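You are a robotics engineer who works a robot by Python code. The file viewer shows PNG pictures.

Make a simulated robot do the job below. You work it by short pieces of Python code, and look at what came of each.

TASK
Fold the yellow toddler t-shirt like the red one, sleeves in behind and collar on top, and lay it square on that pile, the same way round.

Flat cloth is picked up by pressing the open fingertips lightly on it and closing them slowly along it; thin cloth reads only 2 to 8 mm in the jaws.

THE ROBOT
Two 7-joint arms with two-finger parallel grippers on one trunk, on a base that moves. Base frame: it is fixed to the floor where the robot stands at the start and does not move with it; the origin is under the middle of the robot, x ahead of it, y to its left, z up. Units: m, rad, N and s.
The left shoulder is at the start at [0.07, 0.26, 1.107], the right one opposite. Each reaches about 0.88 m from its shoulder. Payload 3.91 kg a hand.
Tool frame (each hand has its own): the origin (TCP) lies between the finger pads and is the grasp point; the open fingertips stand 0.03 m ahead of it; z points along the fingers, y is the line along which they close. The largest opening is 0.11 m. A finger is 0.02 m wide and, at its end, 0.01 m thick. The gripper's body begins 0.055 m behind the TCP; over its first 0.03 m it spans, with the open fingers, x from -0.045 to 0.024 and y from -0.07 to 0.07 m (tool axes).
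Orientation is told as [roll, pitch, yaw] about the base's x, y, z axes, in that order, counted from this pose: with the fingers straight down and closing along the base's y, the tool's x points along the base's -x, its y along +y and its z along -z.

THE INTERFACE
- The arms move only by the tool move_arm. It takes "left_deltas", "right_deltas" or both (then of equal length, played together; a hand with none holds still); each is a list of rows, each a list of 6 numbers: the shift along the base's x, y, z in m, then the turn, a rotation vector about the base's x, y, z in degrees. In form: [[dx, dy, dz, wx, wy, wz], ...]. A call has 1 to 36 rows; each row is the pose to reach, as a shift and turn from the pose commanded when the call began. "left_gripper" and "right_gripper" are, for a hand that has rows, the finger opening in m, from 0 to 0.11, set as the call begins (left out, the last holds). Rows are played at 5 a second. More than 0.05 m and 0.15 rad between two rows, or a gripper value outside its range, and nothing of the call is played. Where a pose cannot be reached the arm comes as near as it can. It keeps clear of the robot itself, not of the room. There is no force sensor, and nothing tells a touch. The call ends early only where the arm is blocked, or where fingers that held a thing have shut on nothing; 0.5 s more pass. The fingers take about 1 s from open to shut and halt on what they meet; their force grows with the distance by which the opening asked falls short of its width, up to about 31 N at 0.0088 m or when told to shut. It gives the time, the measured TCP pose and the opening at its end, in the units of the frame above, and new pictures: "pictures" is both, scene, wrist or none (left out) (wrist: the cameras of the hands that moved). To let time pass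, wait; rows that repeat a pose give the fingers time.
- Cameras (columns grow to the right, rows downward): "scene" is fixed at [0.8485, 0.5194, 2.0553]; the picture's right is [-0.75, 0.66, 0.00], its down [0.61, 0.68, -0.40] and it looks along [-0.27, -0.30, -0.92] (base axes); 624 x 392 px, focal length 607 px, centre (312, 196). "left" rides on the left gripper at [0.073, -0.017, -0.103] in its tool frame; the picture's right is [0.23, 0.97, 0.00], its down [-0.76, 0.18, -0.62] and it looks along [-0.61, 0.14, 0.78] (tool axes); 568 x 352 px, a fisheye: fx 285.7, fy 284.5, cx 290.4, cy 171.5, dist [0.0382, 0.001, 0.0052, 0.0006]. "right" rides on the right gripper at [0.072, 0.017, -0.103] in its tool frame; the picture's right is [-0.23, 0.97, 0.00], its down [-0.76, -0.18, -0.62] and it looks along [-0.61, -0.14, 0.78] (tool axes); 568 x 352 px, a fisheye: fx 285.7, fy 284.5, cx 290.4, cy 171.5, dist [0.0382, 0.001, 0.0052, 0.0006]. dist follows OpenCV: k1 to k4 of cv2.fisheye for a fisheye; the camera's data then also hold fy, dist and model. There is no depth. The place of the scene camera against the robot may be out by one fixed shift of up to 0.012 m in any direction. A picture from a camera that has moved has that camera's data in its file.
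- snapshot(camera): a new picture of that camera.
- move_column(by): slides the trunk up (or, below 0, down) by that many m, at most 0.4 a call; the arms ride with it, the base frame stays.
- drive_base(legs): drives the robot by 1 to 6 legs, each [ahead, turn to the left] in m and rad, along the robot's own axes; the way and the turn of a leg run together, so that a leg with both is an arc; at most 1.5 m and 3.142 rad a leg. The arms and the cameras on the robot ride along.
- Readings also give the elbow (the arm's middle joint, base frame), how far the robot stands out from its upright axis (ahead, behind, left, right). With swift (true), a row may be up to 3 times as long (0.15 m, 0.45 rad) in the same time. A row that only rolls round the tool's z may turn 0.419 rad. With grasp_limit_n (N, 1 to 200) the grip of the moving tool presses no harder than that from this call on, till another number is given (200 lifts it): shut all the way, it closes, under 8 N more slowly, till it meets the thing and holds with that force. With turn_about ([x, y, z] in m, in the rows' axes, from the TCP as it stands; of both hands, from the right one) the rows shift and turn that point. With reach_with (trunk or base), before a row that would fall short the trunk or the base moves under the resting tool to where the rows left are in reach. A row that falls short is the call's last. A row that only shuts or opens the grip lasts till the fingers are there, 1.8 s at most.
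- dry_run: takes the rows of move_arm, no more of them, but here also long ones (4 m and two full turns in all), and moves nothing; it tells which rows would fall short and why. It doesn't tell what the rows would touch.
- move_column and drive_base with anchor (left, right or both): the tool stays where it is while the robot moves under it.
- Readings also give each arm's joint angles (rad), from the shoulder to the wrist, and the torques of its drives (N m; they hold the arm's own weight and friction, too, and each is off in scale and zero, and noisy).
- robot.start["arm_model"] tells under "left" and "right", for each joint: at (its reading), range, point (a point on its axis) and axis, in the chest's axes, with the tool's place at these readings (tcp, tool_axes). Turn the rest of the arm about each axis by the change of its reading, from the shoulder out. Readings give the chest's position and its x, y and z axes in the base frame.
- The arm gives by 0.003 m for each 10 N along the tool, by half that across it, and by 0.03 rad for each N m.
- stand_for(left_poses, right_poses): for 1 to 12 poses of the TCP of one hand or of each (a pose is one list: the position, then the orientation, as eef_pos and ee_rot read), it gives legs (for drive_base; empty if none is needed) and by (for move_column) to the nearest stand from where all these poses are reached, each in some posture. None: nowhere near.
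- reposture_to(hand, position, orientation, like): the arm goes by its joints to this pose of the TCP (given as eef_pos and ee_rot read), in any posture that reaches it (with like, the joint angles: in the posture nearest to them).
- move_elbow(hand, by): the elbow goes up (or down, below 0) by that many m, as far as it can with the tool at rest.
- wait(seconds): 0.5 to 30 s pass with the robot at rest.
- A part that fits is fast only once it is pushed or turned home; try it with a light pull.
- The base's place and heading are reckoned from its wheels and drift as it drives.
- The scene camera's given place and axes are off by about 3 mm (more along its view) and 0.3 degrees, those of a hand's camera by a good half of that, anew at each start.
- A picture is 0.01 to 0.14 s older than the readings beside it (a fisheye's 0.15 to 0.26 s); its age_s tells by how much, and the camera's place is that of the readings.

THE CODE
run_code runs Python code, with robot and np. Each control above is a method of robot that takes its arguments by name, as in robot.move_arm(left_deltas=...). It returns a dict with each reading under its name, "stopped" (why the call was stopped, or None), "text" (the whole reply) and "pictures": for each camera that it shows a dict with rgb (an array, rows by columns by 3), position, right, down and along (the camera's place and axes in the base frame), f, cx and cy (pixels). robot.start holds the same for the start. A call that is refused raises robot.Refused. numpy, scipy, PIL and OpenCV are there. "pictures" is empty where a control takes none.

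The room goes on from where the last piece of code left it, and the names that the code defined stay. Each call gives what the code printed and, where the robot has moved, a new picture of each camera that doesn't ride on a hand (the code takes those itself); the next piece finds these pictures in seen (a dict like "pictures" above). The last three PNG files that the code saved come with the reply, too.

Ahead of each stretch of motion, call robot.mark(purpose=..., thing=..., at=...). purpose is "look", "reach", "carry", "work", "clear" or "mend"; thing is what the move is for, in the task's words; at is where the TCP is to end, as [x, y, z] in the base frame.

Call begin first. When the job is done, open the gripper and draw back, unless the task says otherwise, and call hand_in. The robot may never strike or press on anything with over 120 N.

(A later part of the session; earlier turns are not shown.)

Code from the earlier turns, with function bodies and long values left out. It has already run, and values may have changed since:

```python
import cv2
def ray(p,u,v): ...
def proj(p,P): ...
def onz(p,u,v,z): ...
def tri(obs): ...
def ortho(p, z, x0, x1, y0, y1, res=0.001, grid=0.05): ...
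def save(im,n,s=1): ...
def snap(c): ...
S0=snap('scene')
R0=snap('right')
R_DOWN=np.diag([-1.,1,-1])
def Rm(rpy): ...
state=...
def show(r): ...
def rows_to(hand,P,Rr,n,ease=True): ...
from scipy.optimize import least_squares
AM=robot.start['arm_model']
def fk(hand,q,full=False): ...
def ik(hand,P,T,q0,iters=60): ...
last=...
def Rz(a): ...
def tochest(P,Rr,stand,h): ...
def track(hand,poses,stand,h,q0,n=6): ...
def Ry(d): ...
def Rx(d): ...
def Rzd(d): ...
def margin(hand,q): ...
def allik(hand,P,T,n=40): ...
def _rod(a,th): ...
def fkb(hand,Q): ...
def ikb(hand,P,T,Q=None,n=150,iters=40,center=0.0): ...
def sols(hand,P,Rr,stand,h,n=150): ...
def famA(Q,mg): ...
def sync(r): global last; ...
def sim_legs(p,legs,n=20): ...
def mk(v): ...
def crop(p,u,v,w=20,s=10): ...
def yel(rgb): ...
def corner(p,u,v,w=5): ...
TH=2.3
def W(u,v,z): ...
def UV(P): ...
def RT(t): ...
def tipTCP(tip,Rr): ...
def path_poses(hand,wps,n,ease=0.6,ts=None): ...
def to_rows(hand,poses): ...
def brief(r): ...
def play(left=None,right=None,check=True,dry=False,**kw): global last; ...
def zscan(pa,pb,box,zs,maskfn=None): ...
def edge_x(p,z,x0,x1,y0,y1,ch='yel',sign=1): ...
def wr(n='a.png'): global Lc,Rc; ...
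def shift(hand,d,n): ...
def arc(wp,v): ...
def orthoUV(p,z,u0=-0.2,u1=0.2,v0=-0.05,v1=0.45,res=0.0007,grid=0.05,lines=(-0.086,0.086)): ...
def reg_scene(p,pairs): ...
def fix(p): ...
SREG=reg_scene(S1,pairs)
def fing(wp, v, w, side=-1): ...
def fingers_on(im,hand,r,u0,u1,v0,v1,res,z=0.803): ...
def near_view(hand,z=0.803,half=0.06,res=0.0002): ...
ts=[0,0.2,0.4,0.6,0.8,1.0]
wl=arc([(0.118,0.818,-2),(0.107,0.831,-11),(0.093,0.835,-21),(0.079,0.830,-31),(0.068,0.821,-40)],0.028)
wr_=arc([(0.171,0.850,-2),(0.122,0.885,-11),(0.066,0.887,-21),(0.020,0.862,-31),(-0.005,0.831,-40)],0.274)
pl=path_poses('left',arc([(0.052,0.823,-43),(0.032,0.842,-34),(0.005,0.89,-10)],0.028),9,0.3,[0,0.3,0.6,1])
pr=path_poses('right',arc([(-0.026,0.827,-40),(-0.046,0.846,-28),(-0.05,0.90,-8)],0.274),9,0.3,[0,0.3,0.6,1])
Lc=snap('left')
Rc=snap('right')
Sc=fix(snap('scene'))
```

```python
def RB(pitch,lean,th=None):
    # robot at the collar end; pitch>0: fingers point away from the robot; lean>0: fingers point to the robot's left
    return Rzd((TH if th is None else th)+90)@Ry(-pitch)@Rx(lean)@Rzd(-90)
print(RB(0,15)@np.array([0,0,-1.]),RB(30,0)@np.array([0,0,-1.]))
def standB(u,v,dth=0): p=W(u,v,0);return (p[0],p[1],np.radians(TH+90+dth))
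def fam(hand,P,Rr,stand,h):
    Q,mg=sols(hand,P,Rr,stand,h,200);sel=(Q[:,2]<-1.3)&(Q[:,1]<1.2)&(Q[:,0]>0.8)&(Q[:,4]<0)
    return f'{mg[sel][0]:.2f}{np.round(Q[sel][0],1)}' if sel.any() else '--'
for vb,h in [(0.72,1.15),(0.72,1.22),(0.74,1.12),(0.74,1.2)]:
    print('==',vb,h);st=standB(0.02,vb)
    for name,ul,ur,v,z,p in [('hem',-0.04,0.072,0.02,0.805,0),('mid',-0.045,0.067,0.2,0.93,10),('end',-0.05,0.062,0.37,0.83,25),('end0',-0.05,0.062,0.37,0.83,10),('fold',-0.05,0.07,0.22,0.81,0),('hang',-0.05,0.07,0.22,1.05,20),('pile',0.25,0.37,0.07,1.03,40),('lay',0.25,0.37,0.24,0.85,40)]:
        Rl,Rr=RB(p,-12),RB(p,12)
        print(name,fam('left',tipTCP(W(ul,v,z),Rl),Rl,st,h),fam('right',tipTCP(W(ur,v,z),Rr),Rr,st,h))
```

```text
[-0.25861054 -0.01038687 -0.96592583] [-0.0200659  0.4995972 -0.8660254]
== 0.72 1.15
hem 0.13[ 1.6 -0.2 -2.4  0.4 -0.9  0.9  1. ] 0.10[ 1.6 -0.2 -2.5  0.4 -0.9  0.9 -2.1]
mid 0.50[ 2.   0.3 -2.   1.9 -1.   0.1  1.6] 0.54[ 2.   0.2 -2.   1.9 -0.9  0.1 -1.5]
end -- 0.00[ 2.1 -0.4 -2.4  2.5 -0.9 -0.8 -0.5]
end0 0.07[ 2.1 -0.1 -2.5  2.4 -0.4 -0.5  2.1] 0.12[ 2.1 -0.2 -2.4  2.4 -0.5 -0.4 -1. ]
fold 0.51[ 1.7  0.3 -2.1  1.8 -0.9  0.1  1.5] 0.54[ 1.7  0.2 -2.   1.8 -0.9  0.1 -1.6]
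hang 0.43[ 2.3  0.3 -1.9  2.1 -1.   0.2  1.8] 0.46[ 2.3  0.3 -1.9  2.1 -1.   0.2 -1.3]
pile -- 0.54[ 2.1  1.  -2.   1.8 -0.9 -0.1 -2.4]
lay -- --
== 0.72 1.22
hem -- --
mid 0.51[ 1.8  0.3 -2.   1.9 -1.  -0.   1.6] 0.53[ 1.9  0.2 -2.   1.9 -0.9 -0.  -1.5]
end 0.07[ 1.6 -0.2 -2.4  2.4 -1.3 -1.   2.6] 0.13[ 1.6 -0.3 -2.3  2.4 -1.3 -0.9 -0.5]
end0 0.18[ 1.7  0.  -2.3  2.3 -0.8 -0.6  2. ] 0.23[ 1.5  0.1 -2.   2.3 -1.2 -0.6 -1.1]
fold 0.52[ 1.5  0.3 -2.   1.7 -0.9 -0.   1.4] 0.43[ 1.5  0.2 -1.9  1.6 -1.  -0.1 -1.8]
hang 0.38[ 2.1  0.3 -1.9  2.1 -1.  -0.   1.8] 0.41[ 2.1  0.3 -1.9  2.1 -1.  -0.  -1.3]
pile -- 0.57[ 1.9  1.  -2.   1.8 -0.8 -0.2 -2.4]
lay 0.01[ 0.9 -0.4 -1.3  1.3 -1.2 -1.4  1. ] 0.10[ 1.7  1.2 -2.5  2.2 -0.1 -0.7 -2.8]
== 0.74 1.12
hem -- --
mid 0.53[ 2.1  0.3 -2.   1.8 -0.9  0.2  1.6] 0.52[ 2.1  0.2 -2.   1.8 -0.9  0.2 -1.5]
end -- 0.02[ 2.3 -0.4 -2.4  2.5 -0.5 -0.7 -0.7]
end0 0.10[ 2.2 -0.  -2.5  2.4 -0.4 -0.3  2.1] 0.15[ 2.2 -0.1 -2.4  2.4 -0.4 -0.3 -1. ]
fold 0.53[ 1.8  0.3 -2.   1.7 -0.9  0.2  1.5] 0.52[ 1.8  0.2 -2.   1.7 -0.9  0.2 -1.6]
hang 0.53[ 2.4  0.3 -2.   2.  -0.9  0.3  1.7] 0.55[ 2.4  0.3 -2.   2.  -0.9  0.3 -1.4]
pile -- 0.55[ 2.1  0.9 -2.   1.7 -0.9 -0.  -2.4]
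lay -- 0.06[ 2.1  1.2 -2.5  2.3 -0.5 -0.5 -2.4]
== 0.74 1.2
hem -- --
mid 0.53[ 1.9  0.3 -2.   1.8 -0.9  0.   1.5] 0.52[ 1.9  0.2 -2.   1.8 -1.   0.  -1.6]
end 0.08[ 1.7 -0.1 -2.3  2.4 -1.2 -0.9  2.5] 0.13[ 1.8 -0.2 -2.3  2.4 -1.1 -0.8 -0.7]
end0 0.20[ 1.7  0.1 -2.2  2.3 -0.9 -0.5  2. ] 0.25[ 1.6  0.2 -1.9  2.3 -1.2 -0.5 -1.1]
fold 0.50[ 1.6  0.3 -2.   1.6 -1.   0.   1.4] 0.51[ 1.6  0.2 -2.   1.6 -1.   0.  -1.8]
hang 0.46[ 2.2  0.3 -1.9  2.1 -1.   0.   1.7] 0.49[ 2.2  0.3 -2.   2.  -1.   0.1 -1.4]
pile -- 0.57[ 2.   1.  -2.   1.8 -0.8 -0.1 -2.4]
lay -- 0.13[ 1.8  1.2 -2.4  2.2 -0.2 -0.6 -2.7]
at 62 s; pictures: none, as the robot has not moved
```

```python
def toNow(P): return SREG[0]@np.array(P)+SREG[1]
for nm,(u,v) in {'foot outer':(325.5,33.5),'foot inner':(334,32.3)}.items():
    P=onz(R0,u,v,0);print(nm,P.round(3),UV(toNow(P)).round(3))
for nm,(u,v) in {'top outer':(363.2,104.5),'top inner':(378.8,100),'table corner':(357,108)}.items():
    for z in (0.76,0.78,0.8):
        P=onz(R0,u,v,z);print(nm,z,P.round(3),UV(toNow(P)).round(3))
print('corner by scene',UV(toNow(onz(S0,310,189.5,0.8))))
save(R0['rgb'][20:215,310:400],'a.png',6)
for vb in (0.71,0.72,0.73):
  for h in (1.05,1.1,1.15,1.19):
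    st=standB(0.016,vb);out=[]
    for lean in (8,15):
        Rl,Rr=RB(0,-lean),RB(0,lean)
        out+=[fam('left',tipTCP(W(-0.04,0.022,0.802),Rl),Rl,st,h),fam('right',tipTCP(W(0.072,0.022,0.802),Rr),Rr,st,h)]
    print(vb,h,out)
```

```text
foot outer [0.505 0.117 0.   ] [-0.257  0.409]
foot inner [0.506 0.153 0.   ] [-0.254  0.373]
top outer 0.76 [0.483 0.107 0.76 ] [-0.28   0.417]
top outer 0.78 [0.472 0.103 0.78 ] [-0.29  0.42]
top outer 0.8 [0.462 0.1   0.8  ] [-0.301  0.423]
top inner 0.76 [0.479 0.136 0.76 ] [-0.282  0.388]
top inner 0.78 [0.469 0.131 0.78 ] [-0.292  0.392]
top inner 0.8 [0.459 0.127 0.8  ] [-0.303  0.396]
table corner 0.76 [0.488 0.094 0.76 ] [-0.276  0.43 ]
table corner 0.78 [0.477 0.092 0.78 ] [-0.286  0.432]
table corner 0.8 [0.467 0.089 0.8  ] [-0.297  0.434]
corner by scene [-0.28633423  0.42911145]
0.71 1.05 ['0.20[ 1.8 -0.2 -2.4  0.6 -1.1  0.9  0.9]', '0.20[ 1.8 -0.2 -2.4  0.6 -1.1  0.9 -2.2]', '0.34[ 1.8 -0.1 -2.2  0.7 -1.   0.8  1. ]', '0.34[ 1.8 -0.1 -2.2  0.7 -1.   0.8 -2.2]']
0.71 1.1 ['0.21[ 1.7 -0.2 -2.4  0.5 -1.   0.8  0.9]', '0.20[ 1.7 -0.2 -2.4  0.5 -1.1  0.8 -2.2]', '0.34[ 1.7 -0.1 -2.2  0.7 -0.9  0.7  1. ]', '0.33[ 1.7 -0.1 -2.2  0.6 -1.   0.7 -2.2]']
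0.71 1.15 ['0.16[ 1.6 -0.2 -2.4  0.4 -1.   0.8  0.9]', '0.16[ 1.6 -0.2 -2.4  0.4 -1.   0.8 -2.2]', '0.31[ 1.6 -0.1 -2.2  0.6 -0.9  0.7  0.9]', '0.29[ 1.6 -0.1 -2.2  0.5 -1.   0.7 -2.3]']
0.71 1.19 ['0.05[ 1.5 -0.2 -2.5  0.4 -0.8  0.9  1. ]', '0.05[ 1.5 -0.2 -2.5  0.4 -0.8  0.9 -2.1]', '0.26[ 1.5 -0.1 -2.3  0.5 -0.9  0.8  0.9]', '0.26[ 1.5 -0.1 -2.3  0.5 -0.9  0.8 -2.2]']
0.72 1.05 ['0.07[ 1.8 -0.2 -2.5  0.5 -1.   1.   1. ]', '0.06[ 1.8 -0.2 -2.5  0.5 -0.9  1.  -2.1]', '0.28[ 1.8 -0.1 -2.3  0.6 -1.   0.9  0.9]', '0.26[ 1.8 -0.1 -2.3  0.6 -1.   0.9 -2.2]']
0.72 1.1 ['0.06[ 1.7 -0.2 -2.5  0.5 -0.9  0.9  1. ]', '0.06[ 1.7 -0.2 -2.5  0.5 -0.9  0.9 -2.1]', '0.26[ 1.7 -0.1 -2.3  0.5 -1.   0.8  0.9]', '0.27[ 1.7 -0.1 -2.3  0.5 -1.   0.8 -2.2]']
0.72 1.15 ['0.00[ 1.6 -0.2 -2.6  0.4 -0.8  1.   1.1]', '0.00[ 1.6 -0.3 -2.6  0.4 -0.8  1.  -2.1]', '0.22[ 1.6 -0.1 -2.3  0.5 -0.9  0.8  1. ]', '0.22[ 1.5 -0.2 -2.3  0.4 -1.   0.9 -2.3]']
0.72 1.19 ['--', '--', '0.12[ 1.5 -0.2 -2.4  0.3 -0.8  0.9  1. ]', '0.12[ 1.5 -0.2 -2.4  0.3 -0.8  0.9 -2.1]']
0.73 1.05 ['--', '--', '0.16[ 1.7 -0.2 -2.4  0.5 -0.9  1.   1. ]', '0.15[ 1.7 -0.2 -2.4  0.5 -0.9  1.  -2.2]']
0.73 1.1 ['--', '--', '0.15[ 1.6 -0.2 -2.4  0.4 -0.9  1.   1. ]', '0.15[ 1.6 -0.2 -2.4  0.4 -0.9  1.  -2.2]']
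0.73 1.15 ['--', '--', '0.08[ 1.5 -0.2 -2.5  0.4 -0.8  1.   1. ]', '0.08[ 1.5 -0.2 -2.5  0.4 -0.8  1.  -2.1]']
0.73 1.19 ['--', '--', '--', '--']
at 62 s; pictures: a.png
```

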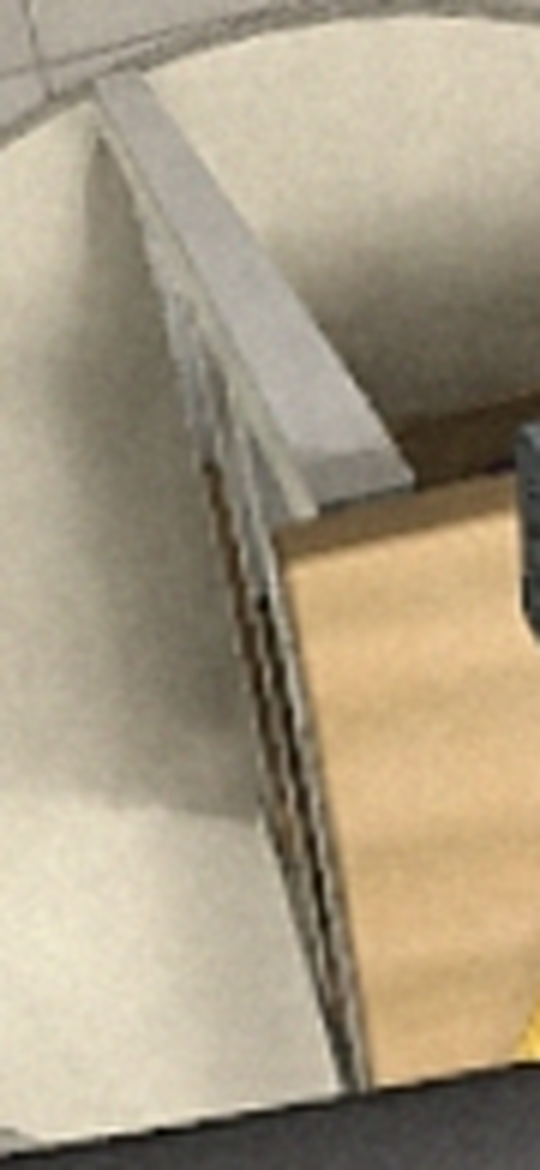

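```python
cp=np.array(last['chest position']);ax=np.array(last['chest axes'][0]);hd=np.arctan2(ax[1],ax[0]);print(cp,hd,last['robot x, y, heading'])
p0=(cp[0],cp[1],hd);goal=standB(0.016,0.81)
def mk(v): return [[-0.2,-1.6],[v[0],0],[v[1],1.85],[0.12,goal[2]-hd+1.6-1.85]]
sol=least_squares(lambda v:sim_legs(p0,mk(v))[-1,:2]-goal[:2],[0.45,0.8])
legs=[[float(a),float(b)] for a,b in mk(sol.x)];path=sim_legs(p0,legs);print(legs,path[-1],goal,path[:,1].min())
cl=[np.linalg.norm(path[:,:2]-W(u,v,0)[:2],axis=1).min() for u,v in [(-0.265,0.41),(-0.265,0.373),(-0.265,-0.17),(0,0.41)]];print(cl)
if min(cl)>0.325:
    robot.mark(purpose='reach',thing='hem of the yellow t-shirt, from the collar end',at=list(W(0,0.35,0.92)))
    r=robot.drive_base(legs=legs);sync(r);show(r);print(r['chest axes'])
    Lc=snap('left');Rc=snap('right');save(Lc['rgb'],'a.png',2);save(Rc['rgb'],'b.png',2)
    save(np.hstack([orthoUV(Lc,0.803,-0.3,0.45,0.0,0.6,0.001),orthoUV(Rc,0.803,-0.3,0.45,0.0,0.6,0.001)]),'c.png')
```

```text
[0.2823 0.422  1.2901] 0.03180517923051849 [0.2845, 0.4038, 0.032]
[[-0.2, -1.6], [0.4888569158561617, 0.0], [0.8408497095386438, 1.85], [0.12, 1.3291337203602476]] [ 0.80079386 -0.28740535  1.6109389 ] (np.float64(0.8007938622732045), np.float64(-0.2874053513621804), np.float64(1.610938899590766)) -0.3956988138389167
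[np.float64(0.34957803084610845), np.float64(0.3481779437093948), np.float64(0.3319956743890185), np.float64(0.4003198722092381)]
clock 77.0
stopped None
left_eef_pos [0.7432, 0.1682, 0.9189]
left_ee_rot [0.176, 0.0, 0.026]
left_opening 0.0202
left_joint angles [1.529, 0.155, -1.951, 1.761, -1.203, -0.272, 1.602]
left_elbow [0.528, 0.14, 1.261]
right_eef_pos [0.991, 0.1197, 0.9287]
right_ee_rot [0.145, 0.002, 0.03]
right_opening 0.0159
right_joint angles [1.653, 0.372, -2.14, 2.1, -1.068, -0.323, -1.497]
right_elbow [1.192, 0.136, 1.301]
robot x, y, heading [0.8277, -0.3024, 1.589]
chest position [0.8265, -0.3222, 1.2911]
stands out [0.52, 0.29, 0.36, 0.45]
[[-0.0166, 0.9997, 0.0156], [-0.9999, -0.0166, 0.0005], [0.0007, -0.0156, 0.9999]]
at 77 s; pictures: scene, a.png, b.png, c.png
```

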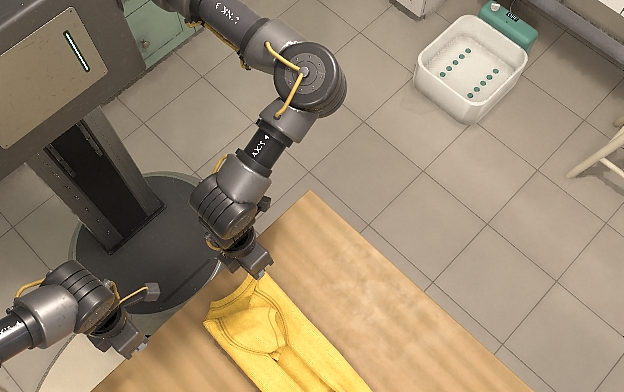

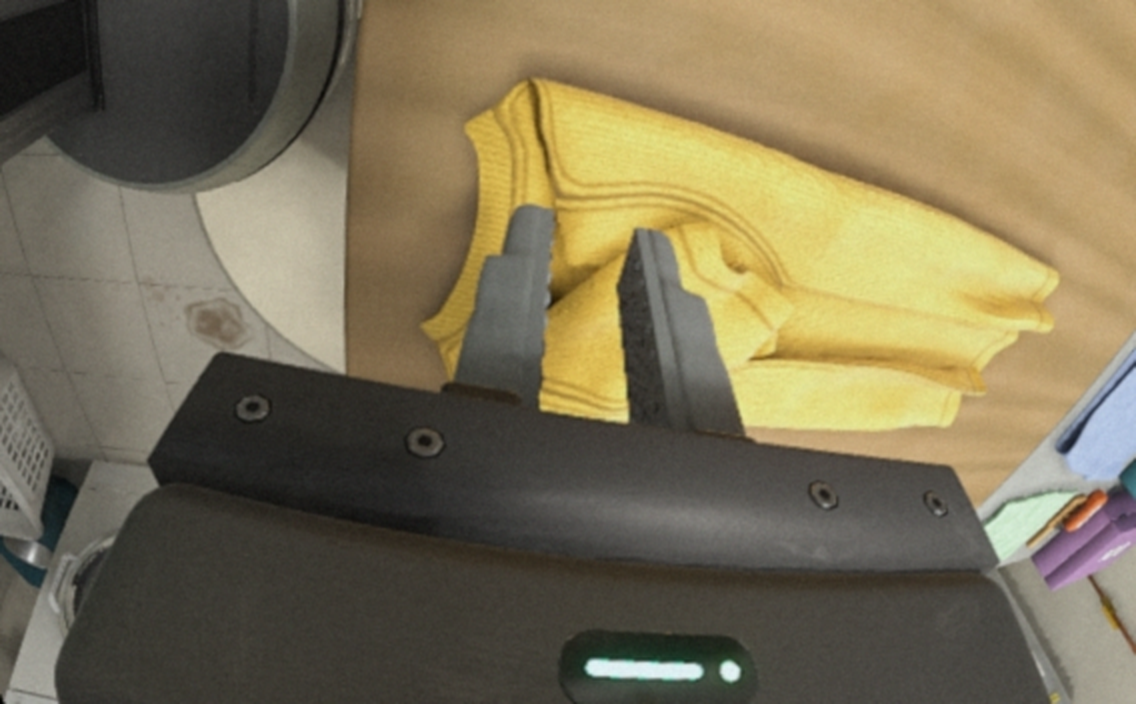

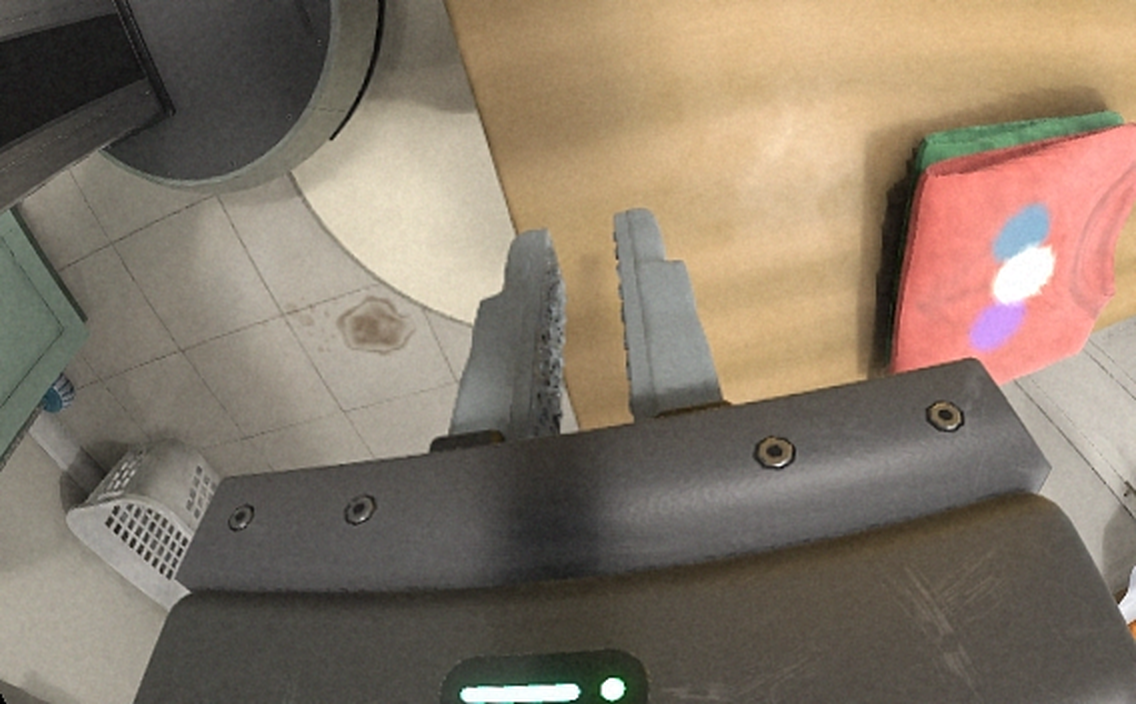

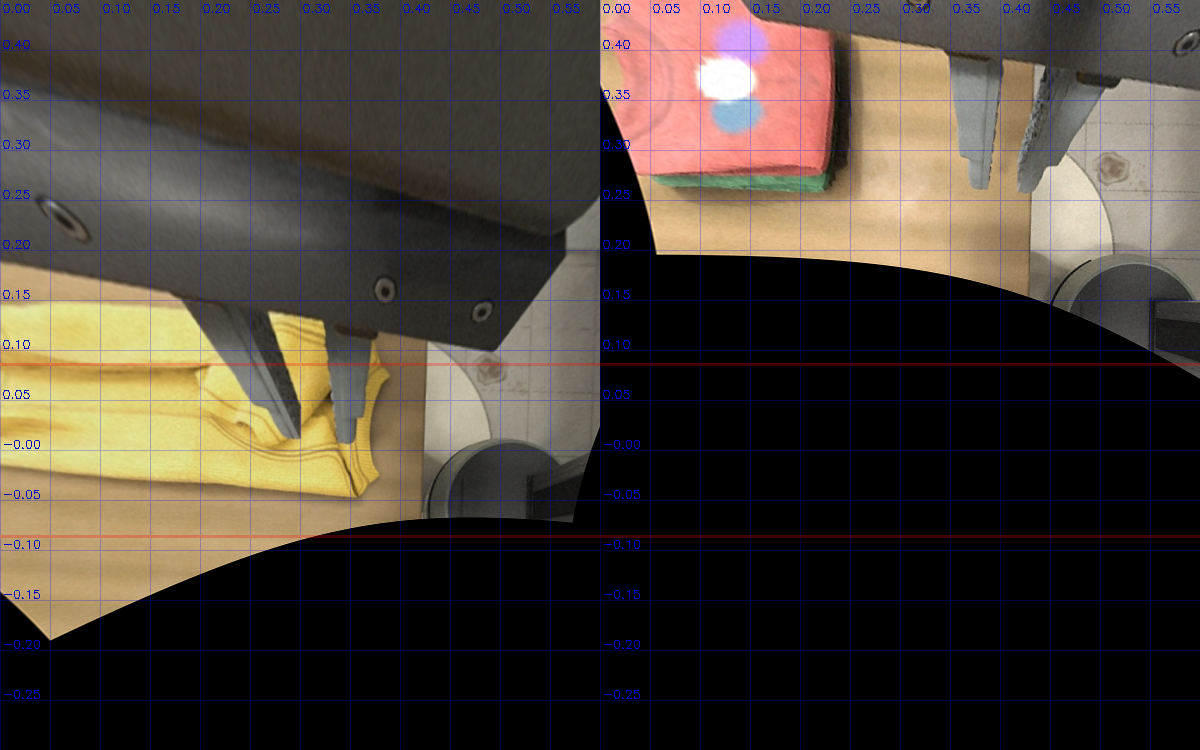

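```python
L5,R5=Lc,Rc
print(UV(last['robot x, y, heading']))
robot.mark(purpose='reach',thing='hem of the yellow t-shirt, from the collar end',at=list(state['left'][0]+[0,0.11,0]))
r=robot.drive_base(legs=[[0.11,0.0]]);sync(r);show(r);print(r['chest axes'],UV(r['robot x, y, heading']),UV(r['chest position']))
Lc=snap('left');Rc=snap('right');save(Lc['rgb'],'a.png',2);save(Rc['rgb'],'b.png',2)
save(np.hstack([orthoUV(Lc,0.805,-0.15,0.5,-0.1,0.5,0.0009),orthoUV(Rc,0.835,-0.15,0.5,-0.05,0.5,0.0009)]),'c.png')
L6,R6=Lc,Rc
```

```text
[0.0422827  0.82606236]
clock 78.8
stopped None
left_eef_pos [0.7407, 0.2787, 0.9197]
left_ee_rot [0.176, 0.0, 0.023]
left_opening 0.0202
left_joint angles [1.529, 0.159, -1.951, 1.761, -1.203, -0.272, 1.599]
left_elbow [0.525, 0.252, 1.261]
right_eef_pos [0.99, 0.2292, 0.9294]
right_ee_rot [0.147, 0.002, 0.026]
right_opening 0.0159
right_joint angles [1.653, 0.374, -2.14, 2.1, -1.068, -0.323, -1.499]
right_elbow [1.191, 0.246, 1.301]
robot x, y, heading [0.8224, -0.1906, 1.585]
chest position [0.8231, -0.2129, 1.2911]
stands out [0.52, 0.29, 0.36, 0.45]
[[-0.0132, 0.9998, 0.0169], [-0.9999, -0.0132, 0.0004], [0.0006, -0.0169, 0.9999]] [0.0414737  0.71413973] [0.0412782  0.73644986]
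at 79 s; pictures: scene, a.png, b.png, c.png
```

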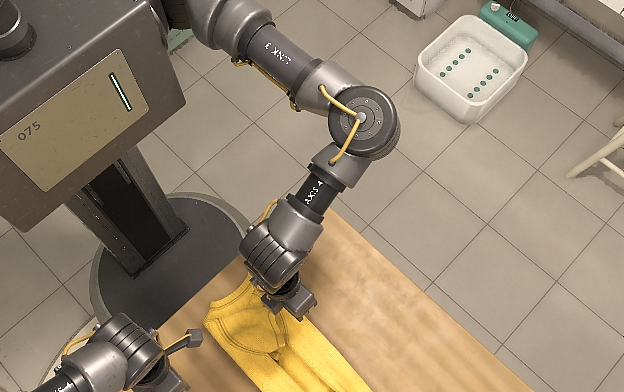

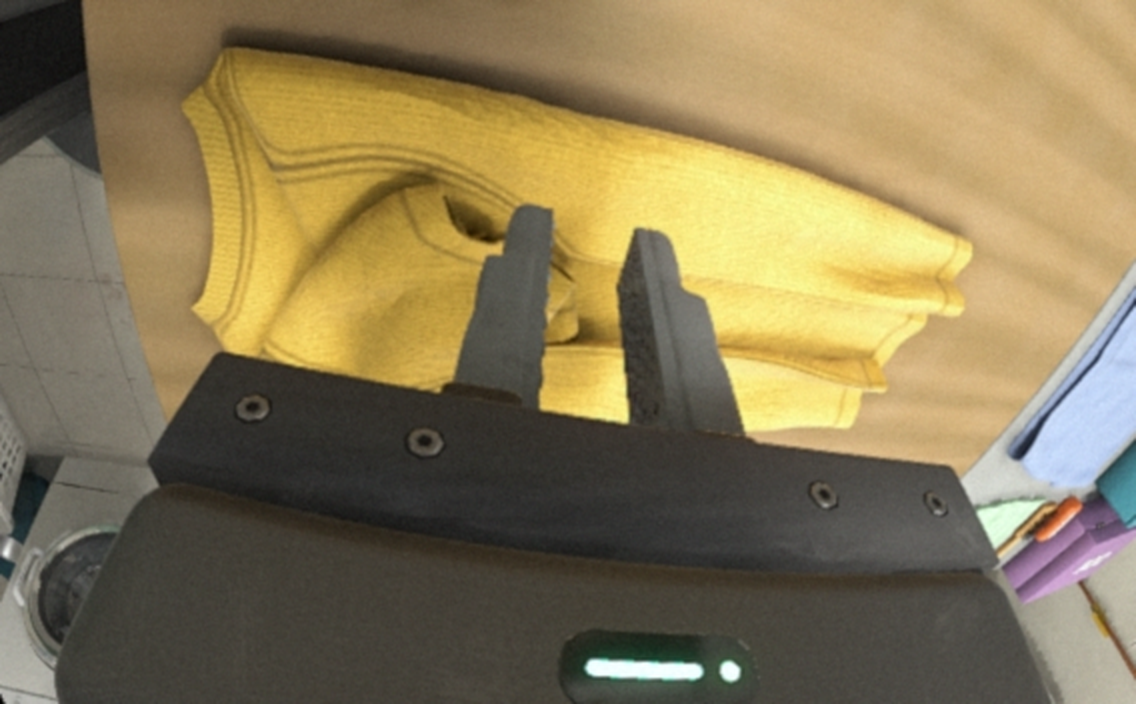

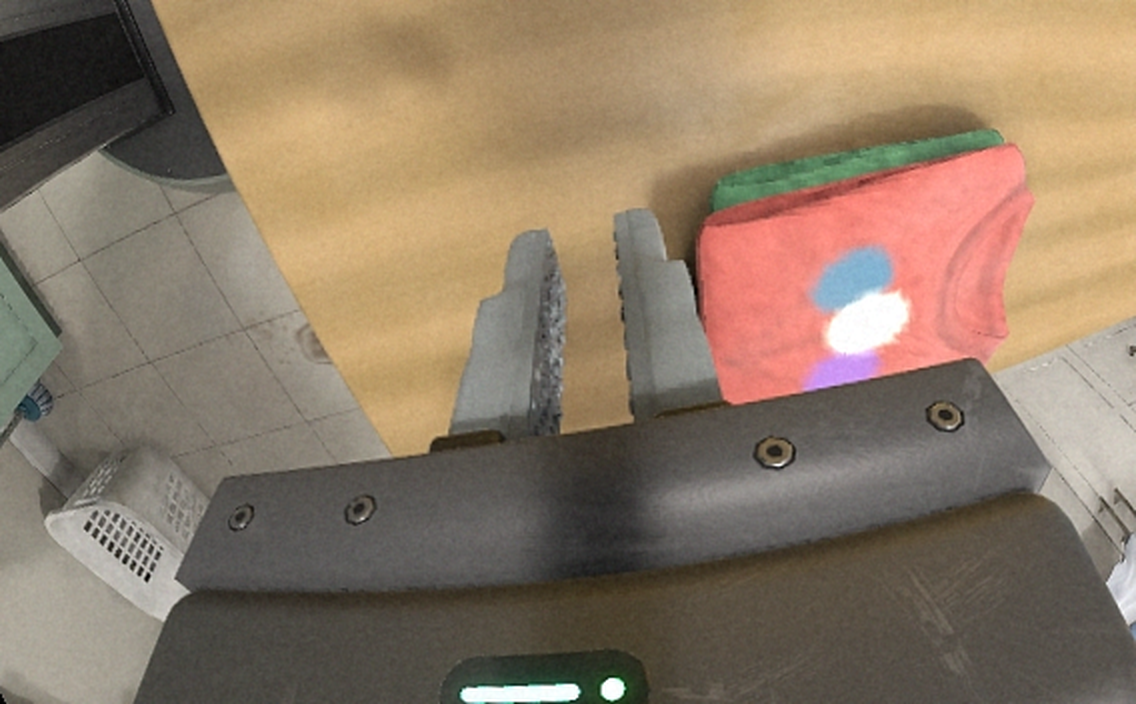

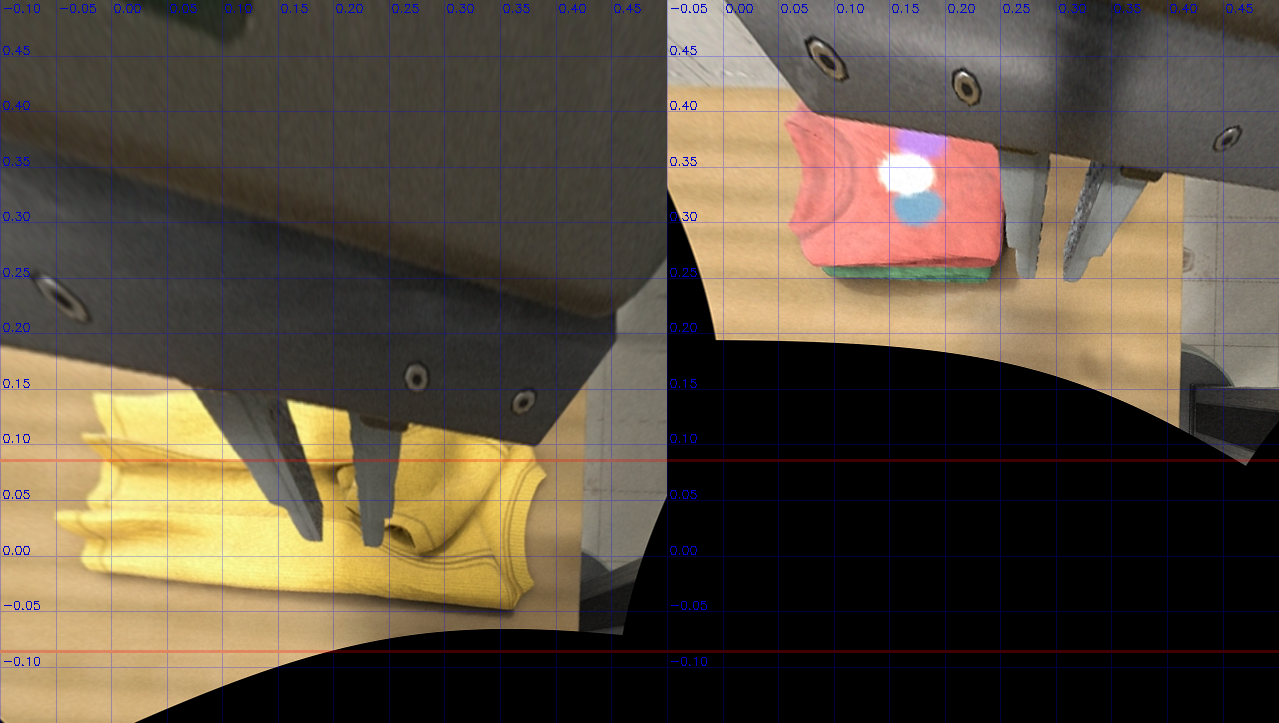

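```python
def tedge(p,pix): return np.array([onz(p,u,v,0.798) for u,v in pix])
def refine_edge(p,u,v,du=6):
    g=cv2.GaussianBlur(p['rgb'][...,0].astype(np.float32)-p['rgb'][...,2],(0,0),1.0)[int(v),int(u)-du:int(u)+du+1]
    d=np.gradient(g);i=np.argmax(d);w=np.clip(d[max(i-2,0):i+3],0,None);return int(u)-du+(np.arange(max(i-2,0),min(i+3,len(d)))*w).sum()/w.sum(),int(v)
E=[]
for p,pix in [(L6,[(43,15),(48,60),(58,110),(70,165),(80,205)]),(R6,[(83,15),(105,65),(130,115),(160,170),(188,215)]),(L5,[(178,20),(174,100),(173,170)]),(R5,[(227,15),(240,60),(254,105)])]:
    pts=tedge(p,[refine_edge(p,*x) for x in pix]);E.append(pts);print(np.round([UV(x) for x in pts],4).tolist())
# pile points seen from both right-camera places
pp={'white':((512,138),(434,161)),'blue':((511,116),(426,140)),'corner near-left':((464,86),(353,111)),'collar tip right':((557,146),(504,167))}
for k,(a,b) in pp.items():
    X,e=tri([(R5,*a),(R6,*b)]);print(k,UV(X).round(3),X[2].round(3),e)
for k,(a,b) in {'collar tipL':((233,62),(91,52)),'collar tipR':((211,163),(96,154)),'hemL':((529,137),(486,122)),'hemR':((475,212),(426,213))}.items():
    X,e=tri([(L5,*a),(L6,*b)]);print(k,UV(X).round(3),X[2].round(3),e)
```

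```text
[[-0.0548, 0.4252], [-0.0172, 0.4268], [0.0304, 0.4281], [0.0943, 0.4306], [0.1539, 0.4325]]
[[0.1218, 0.4316], [0.1689, 0.433], [0.2203, 0.4335], [0.2858, 0.4348], [0.3531, 0.4368]]
[[-0.0525, 0.4221], [0.0145, 0.4235], [0.091, 0.4269]]
[[0.1664, 0.4287], [0.2052, 0.4294], [0.2476, 0.4309]]
white [0.34  0.167] 0.838 [array([0.1, 0.5]), array([-0.2, -0.6])]
blue [0.308 0.18 ] 0.841 [array([0.4, 1.3]), array([-0.5, -1.5])]
corner near-left [0.264 0.244] 0.833 [array([0.2, 1. ]), array([-0.3, -1.1])]
collar tip right [0.384 0.06 ] 0.837 [array([0.5, 1.3]), array([-0.6, -1.5])]
collar tipL [-0.027  0.378] 0.808 [array([ 0. , -0.1]), array([-0. ,  0.1])]
collar tipR [0.07  0.388] 0.809 [array([ 0. , -0.4]), array([-0. ,  0.4])]
hemL [-0.012 -0.018] 0.808 [array([ 0.1, -0.3]), array([-0.1,  0.3])]
hemR [0.129 0.   ] 0.818 [array([0. , 0.5]), array([-0. , -0.6])]
at 79 s; pictures: none, as the robot has not moved
```

```python
cm=W(0.0215,0.383,0)[:2];TH=0.7
eU=np.array([np.cos(np.radians(TH)),np.sin(np.radians(TH))]);eV=np.array([eU[1],-eU[0]])
H0=cm-(-0.008*eU+0.385*eV);U3=np.r_[eU,0];V3=np.r_[eV,0]
print('edge',[UV(x).round(4).tolist() for x in np.vstack(E[:2])],'chest',UV(last['chest position']))
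for k,(a,b) in {'hemL':((529,137),(486,122)),'hemR':((475,212),(426,213))}.items():
    X,e=tri([(L5,*a),(L6,*b)]);print(k,UV(X).round(3),X[2].round(3))
def chest_at(h):
    c=np.array(last['chest position']);A=np.array(last['chest axes']).T;return c+A[:,2]*(h-c[2]),A
def fam2(hand,P,Rr,h,ch=None):
    c,A=chest_at(h) if ch is None else ch
    Q,err=ikb(hand,A.T@(np.array(P)-c),A.T@Rr@R_DOWN,n=200);Q=Q[err<1e-3]
    lo,hi=np.array(AM[hand]['range']).T
    Q=Q[(Q[:,2]<-1.3)&(Q[:,1]<1.3)&(Q[:,0]>0.8)&(Q[:,4]<0)]
    if not len(Q): return '--'
    mg=np.minimum(Q-lo,hi-Q).min(1);i=np.argmax(mg);return f'{mg[i]:.2f}{np.round(Q[i],1)}'
def RC(hand,pitch,lean,psi):
    s=1 if hand=='left' else -1
    return Rzd(TH+90)@Ry(-pitch)@Rzd(s*psi)@Rx(-s*lean)@Rzd(-90)
print(RC('left',0,20,22)@np.array([0,0,-1.]),RC('right',0,20,22)@np.array([0,0,-1.]))
for h in (1.1,1.15,1.2):
    for lean,psi in [(15,15),(18,20),(20,25)]:
        Rl,Rr=RC('left',0,lean,psi),RC('right',0,lean,psi)
        print(h,lean,psi,fam2('left',tipTCP(W(-0.036,0.012,0.802),Rl),Rl,h),fam2('right',tipTCP(W(0.072,0.018,0.802),Rr),Rr,h))
    for p in (0,10,20):
        Rl,Rr=RC('left',p,18,10),RC('right',p,18,10)
        print('   end',p,fam2('left',tipTCP(W(-0.05,0.36,0.83),Rl),Rl,h),fam2('right',tipTCP(W(0.06,0.36,0.83),Rr),Rr,h))
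```

```text
edge [[-0.0831, 0.4293], [-0.0454, 0.4298], [0.0021, 0.4298], [0.0661, 0.4305], [0.1257, 0.4308], [0.0936, 0.4308], [0.1408, 0.4308], [0.1921, 0.4299], [0.2577, 0.4294], [0.325, 0.4296]] chest [0.02163939 0.73775981]
hemL [-0.053 -0.015] 0.808
hemR [ 0.089 -0.001] 0.818
[ 0.31552661  0.13198764 -0.93969262] [-0.31865717  0.12423924 -0.93969262]
1.1 15 15 0.19[ 1.6 -0.2 -2.4  0.4 -0.9  0.9  1.2] 0.23[ 1.6 -0.2 -2.3  0.4 -1.   0.8 -2. ]
1.1 18 20 0.34[ 1.6 -0.1 -2.2  0.6 -0.9  0.7  1.3] 0.34[ 1.6 -0.1 -2.1  0.6 -1.   0.6 -1.9]
1.1 20 25 0.40[ 1.6 -0.  -2.   0.7 -1.   0.5  1.3] 0.42[ 1.7  0.  -2.1  0.8 -0.9  0.5 -1.7]
   end 0 0.14[ 2.2  0.2 -2.4  2.4 -0.4 -0.2  2.1] 0.19[ 2.1  0.1 -2.4  2.3 -0.4 -0.1 -1. ]
   end 10 0.04[ 2.2  0.  -2.5  2.5 -0.3 -0.4  2.1] 0.09[ 2.2 -0.1 -2.4  2.4 -0.3 -0.4 -0.9]
   end 20 -- 0.01[ 2.3 -0.3 -2.6  2.5 -0.2 -0.7 -0.8]
1.15 15 15 0.09[ 1.5 -0.2 -2.5  0.3 -0.8  0.9  1.3] 0.17[ 1.5 -0.2 -2.4  0.3 -0.8  0.9 -1.9]
1.15 18 20 0.29[ 1.5 -0.1 -2.2  0.5 -0.8  0.7  1.3] 0.32[ 1.6 -0.1 -2.2  0.6 -0.8  0.6 -1.8]
1.15 20 25 0.38[ 1.6 -0.  -2.2  0.7 -0.8  0.6  1.4] 0.39[ 1.6 -0.  -2.2  0.7 -0.8  0.5 -1.7]
   end 0 0.19[ 2.   0.2 -2.4  2.3 -0.5 -0.3  2. ] 0.24[ 1.5  0.3 -1.7  2.3 -1.2 -0.3 -1.1]
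   end 10 0.09[ 2.   0.1 -2.5  2.4 -0.4 -0.6  2.1] 0.14[ 2.  -0.  -2.4  2.4 -0.5 -0.5 -1. ]
   end 20 0.01[ 2.  -0.1 -2.5  2.5 -0.4 -0.9  2.2] 0.06[ 2.  -0.2 -2.5  2.4 -0.5 -0.8 -0.8]
1.2 15 15 -- 0.00[ 1.4 -0.2 -2.6  0.3 -0.6  0.9 -1.7]
1.2 18 20 0.16[ 1.4 -0.2 -2.4  0.3 -0.7  0.8  1.3] 0.23[ 1.4 -0.2 -2.3  0.3 -0.8  0.7 -1.9]
1.2 20 25 0.31[ 1.5 -0.1 -2.3  0.5 -0.7  0.6  1.4] 0.34[ 1.5 -0.1 -2.2  0.6 -0.7  0.6 -1.7]
   end 0 0.27[ 1.4  0.4 -1.7  2.2 -1.2 -0.4  1.9] 0.32[ 1.4  0.3 -1.8  2.2 -1.1 -0.4 -1.2]
   end 10 0.17[ 1.8  0.2 -2.4  2.3 -0.6 -0.6  2. ] 0.22[ 1.4  0.3 -1.8  2.3 -1.2 -0.6 -1. ]
   end 20 0.10[ 1.8  0.  -2.5  2.4 -0.6 -0.9  2.2] 0.15[ 1.8 -0.1 -2.4  2.4 -0.7 -0.9 -0.8]
at 79 s; pictures: none, as the robot has not moved
```

```python
robot.mark(purpose='reach',thing='hem corners of the yellow t-shirt',at=list(W(0.08,0.02,0.87)))
r=robot.move_column(by=-0.105,anchor='both');sync(r);brief(r)
Rl,Rr=RC('left',0,19,23),RC('right',0,19,23)
pl=path_poses('left',[(tipTCP(W(-0.040,0.07,0.875),Rl),RC('left',0,15,18)),(tipTCP(W(-0.035,0.012,0.842),Rl),Rl)],10,0.5,[0,0.72,1])
pr=path_poses('right',[(tipTCP(W(0.10,0.085,0.88),Rr),RC('right',0,15,18)),(tipTCP(W(0.079,0.022,0.842),Rr),Rr)],10,0.5,[0,0.72,1])
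r=play(pl,pr,left_gripper=0.04,right_gripper=0.04)
def fingers_on(im,hand,r,u0,u1,v0,v1,res,z=0.803):
    P=np.array(r[hand+'_eef_pos']);T=Rm(r[hand+'_ee_rot'])@R_DOWN;w=r[hand+'_opening']
    for s in (-1,1):
        pts=[P+T@np.array([x,s*y,0.03]) for x,y in [(-.01,w/2),(.01,w/2),(.01,w/2+.01),(-.01,w/2+.01)]]
        q=np.array([[(UV(p)[1]-v0)/res,(u1-UV(p)[0])/res] for p in pts]).round().astype(np.int32)
        cv2.polylines(im,[q],True,(255,0,255),1)
    return im
def both_view(z,b,res=0.0004,grid=0.02):
    global Lc,Rc
    Lc=snap('left');Rc=snap('right');ims=[]
    for p in (Lc,Rc):
        im=orthoUV(p,z,*b,res,grid,())
        for hd in ('left','right'): fingers_on(im,hd,last,*b,res)
        ims.append(im)
    save(Lc['rgb'],'a.png',2);save(Rc['rgb'],'b.png',2);save(np.hstack(ims),'c.png')
both_view(0.808,(-0.1,0.14,-0.07,0.13),0.0003)
```

```text
t 81.2 stopped None chest z 1.1863
  left [0.7393, 0.2802, 0.9193] err mm [0. 0. 0.] rot err [0. 0. 0.] open 0.0202
     q [1.728, 0.188, -1.838, 1.897, -1.319, -0.089, 1.707] tq [19.49, -1.03, 6.97, -0.3, -0.09, -0.05, -0.11]
  right [0.9908, 0.2302, 0.9291] err mm [0. 0. 0.] rot err [0. 0. 0.] open 0.0159
     q [1.897, 0.408, -2.044, 2.241, -1.147, -0.096, -1.386] tq [17.26, -0.81, 5.95, -1.07, -0.05, -0.16, -0.04]
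t 84.4 stopped None chest z 1.1864
  left [0.7475, 0.5097, 0.8701] err mm [-1.2  1.5 -0.3] rot err [ 0.9 -0.2  0.1] open 0.0403
     q [1.524, -0.063, -2.028, 0.513, -0.96, 0.518, 1.183] tq [25.02, -1.61, 3.25, -1.67, 0.59, 0.18, -0.06]
  right [0.8778, 0.5014, 0.8704] err mm [-2.9  1.6  0. ] rot err [ 0.5 -0.   0. ] open 0.0398
     q [1.569, -0.005, -2.091, 0.703, -0.871, 0.496, -1.81] tq [25.33, 0.07, 4.36, -3.34, 0.57, 0.07, 0.06]
at 84 s; pictures: scene, a.png, b.png, c.png
```

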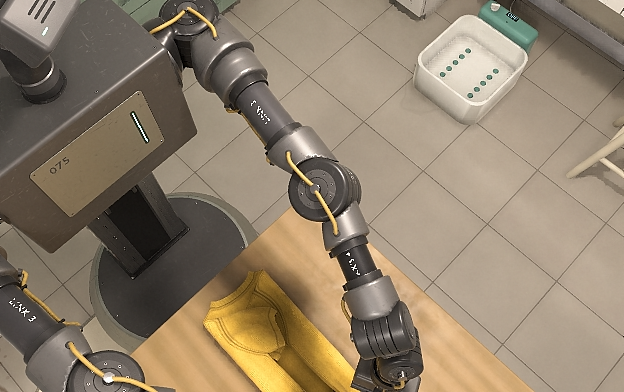

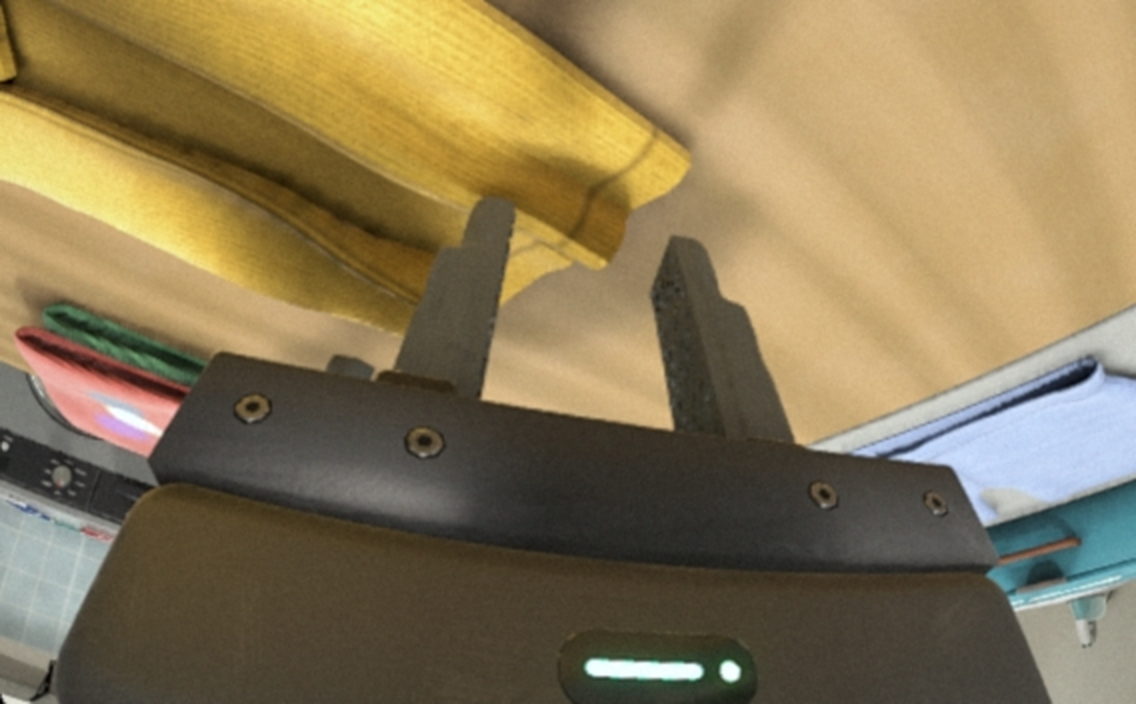

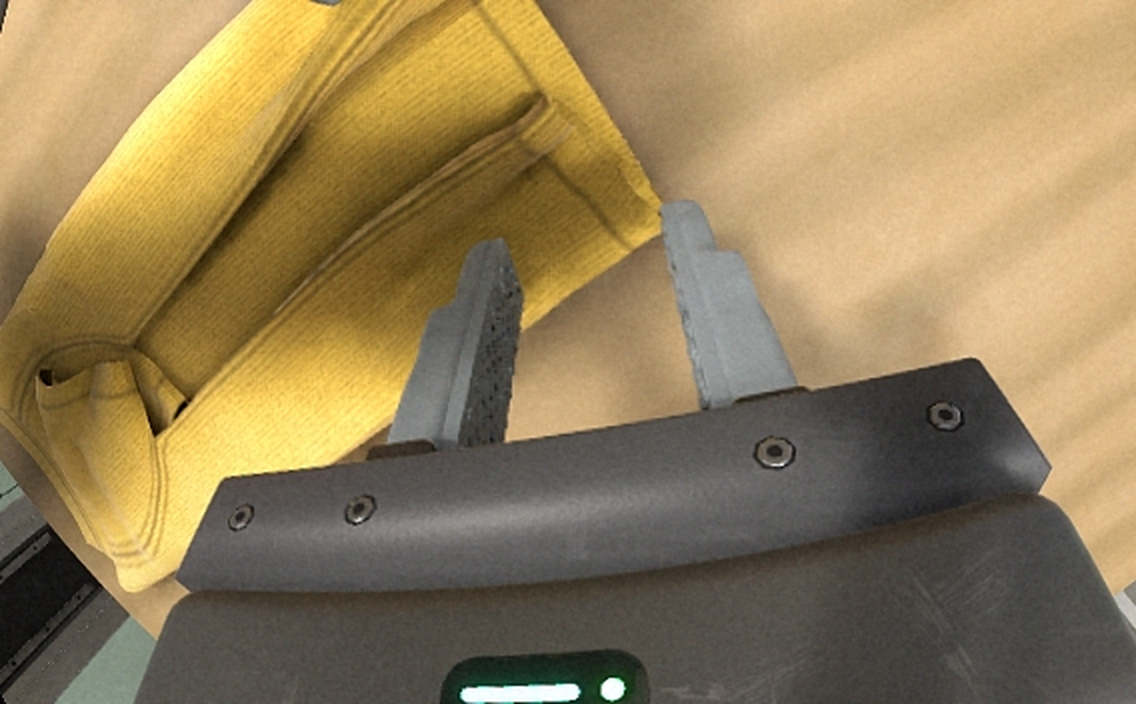

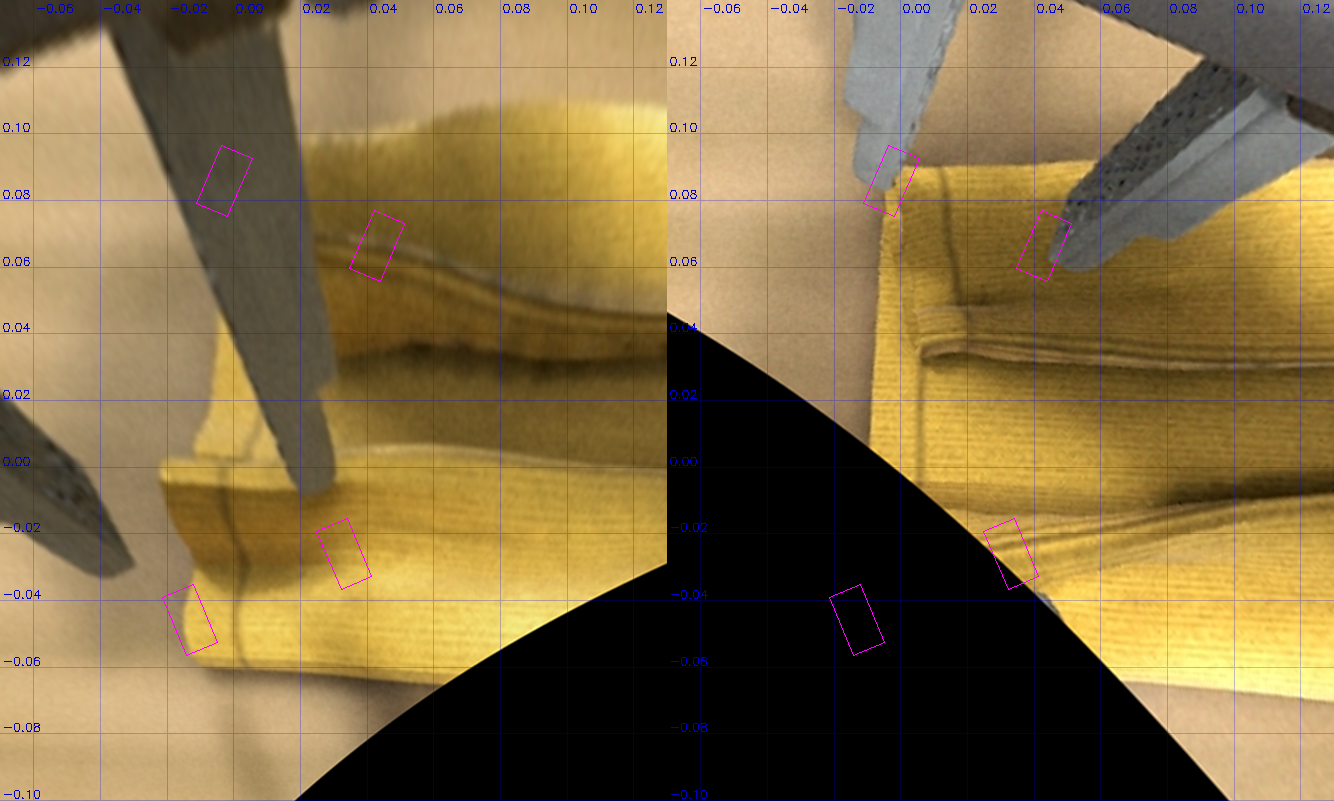

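```python
Rl,Rr=RC('left',0,19,23),RC('right',0,19,23)
pl=path_poses('left',[(tipTCP(W(-0.039,0.016,0.8055),Rl),Rl)],5)
pr=path_poses('right',[(tipTCP(W(0.073,0.026,0.8055),Rr),Rr)],5)
robot.mark(purpose='reach',thing='hem corners of the yellow t-shirt',at=list(pr[-1][0]))
r=play(pl,pr)
wr()
```

```text
t 85.9 stopped None chest z 1.1859
  left [0.7445, 0.5057, 0.8363] err mm [-0.2  1.6  2.4] rot err [ 1.  -0.5  0.1] open 0.0403
     q [1.473, -0.058, -2.075, 0.513, -0.881, 0.52, 1.215] tq [21.41, -0.54, 1.84, -1.41, -0.1, 0.15, -0.17]
  right [0.8723, 0.4973, 0.8351] err mm [-2.5  1.6  1.2] rot err [ 0.6  0.1 -0. ] open 0.0398
     q [1.503, -0.033, -2.112, 0.648, -0.827, 0.487, -1.815] tq [23.76, -0.47, 3.42, -2.78, 0.44, 0.17, 0.0]
at 86 s; pictures: scene, a.png
```

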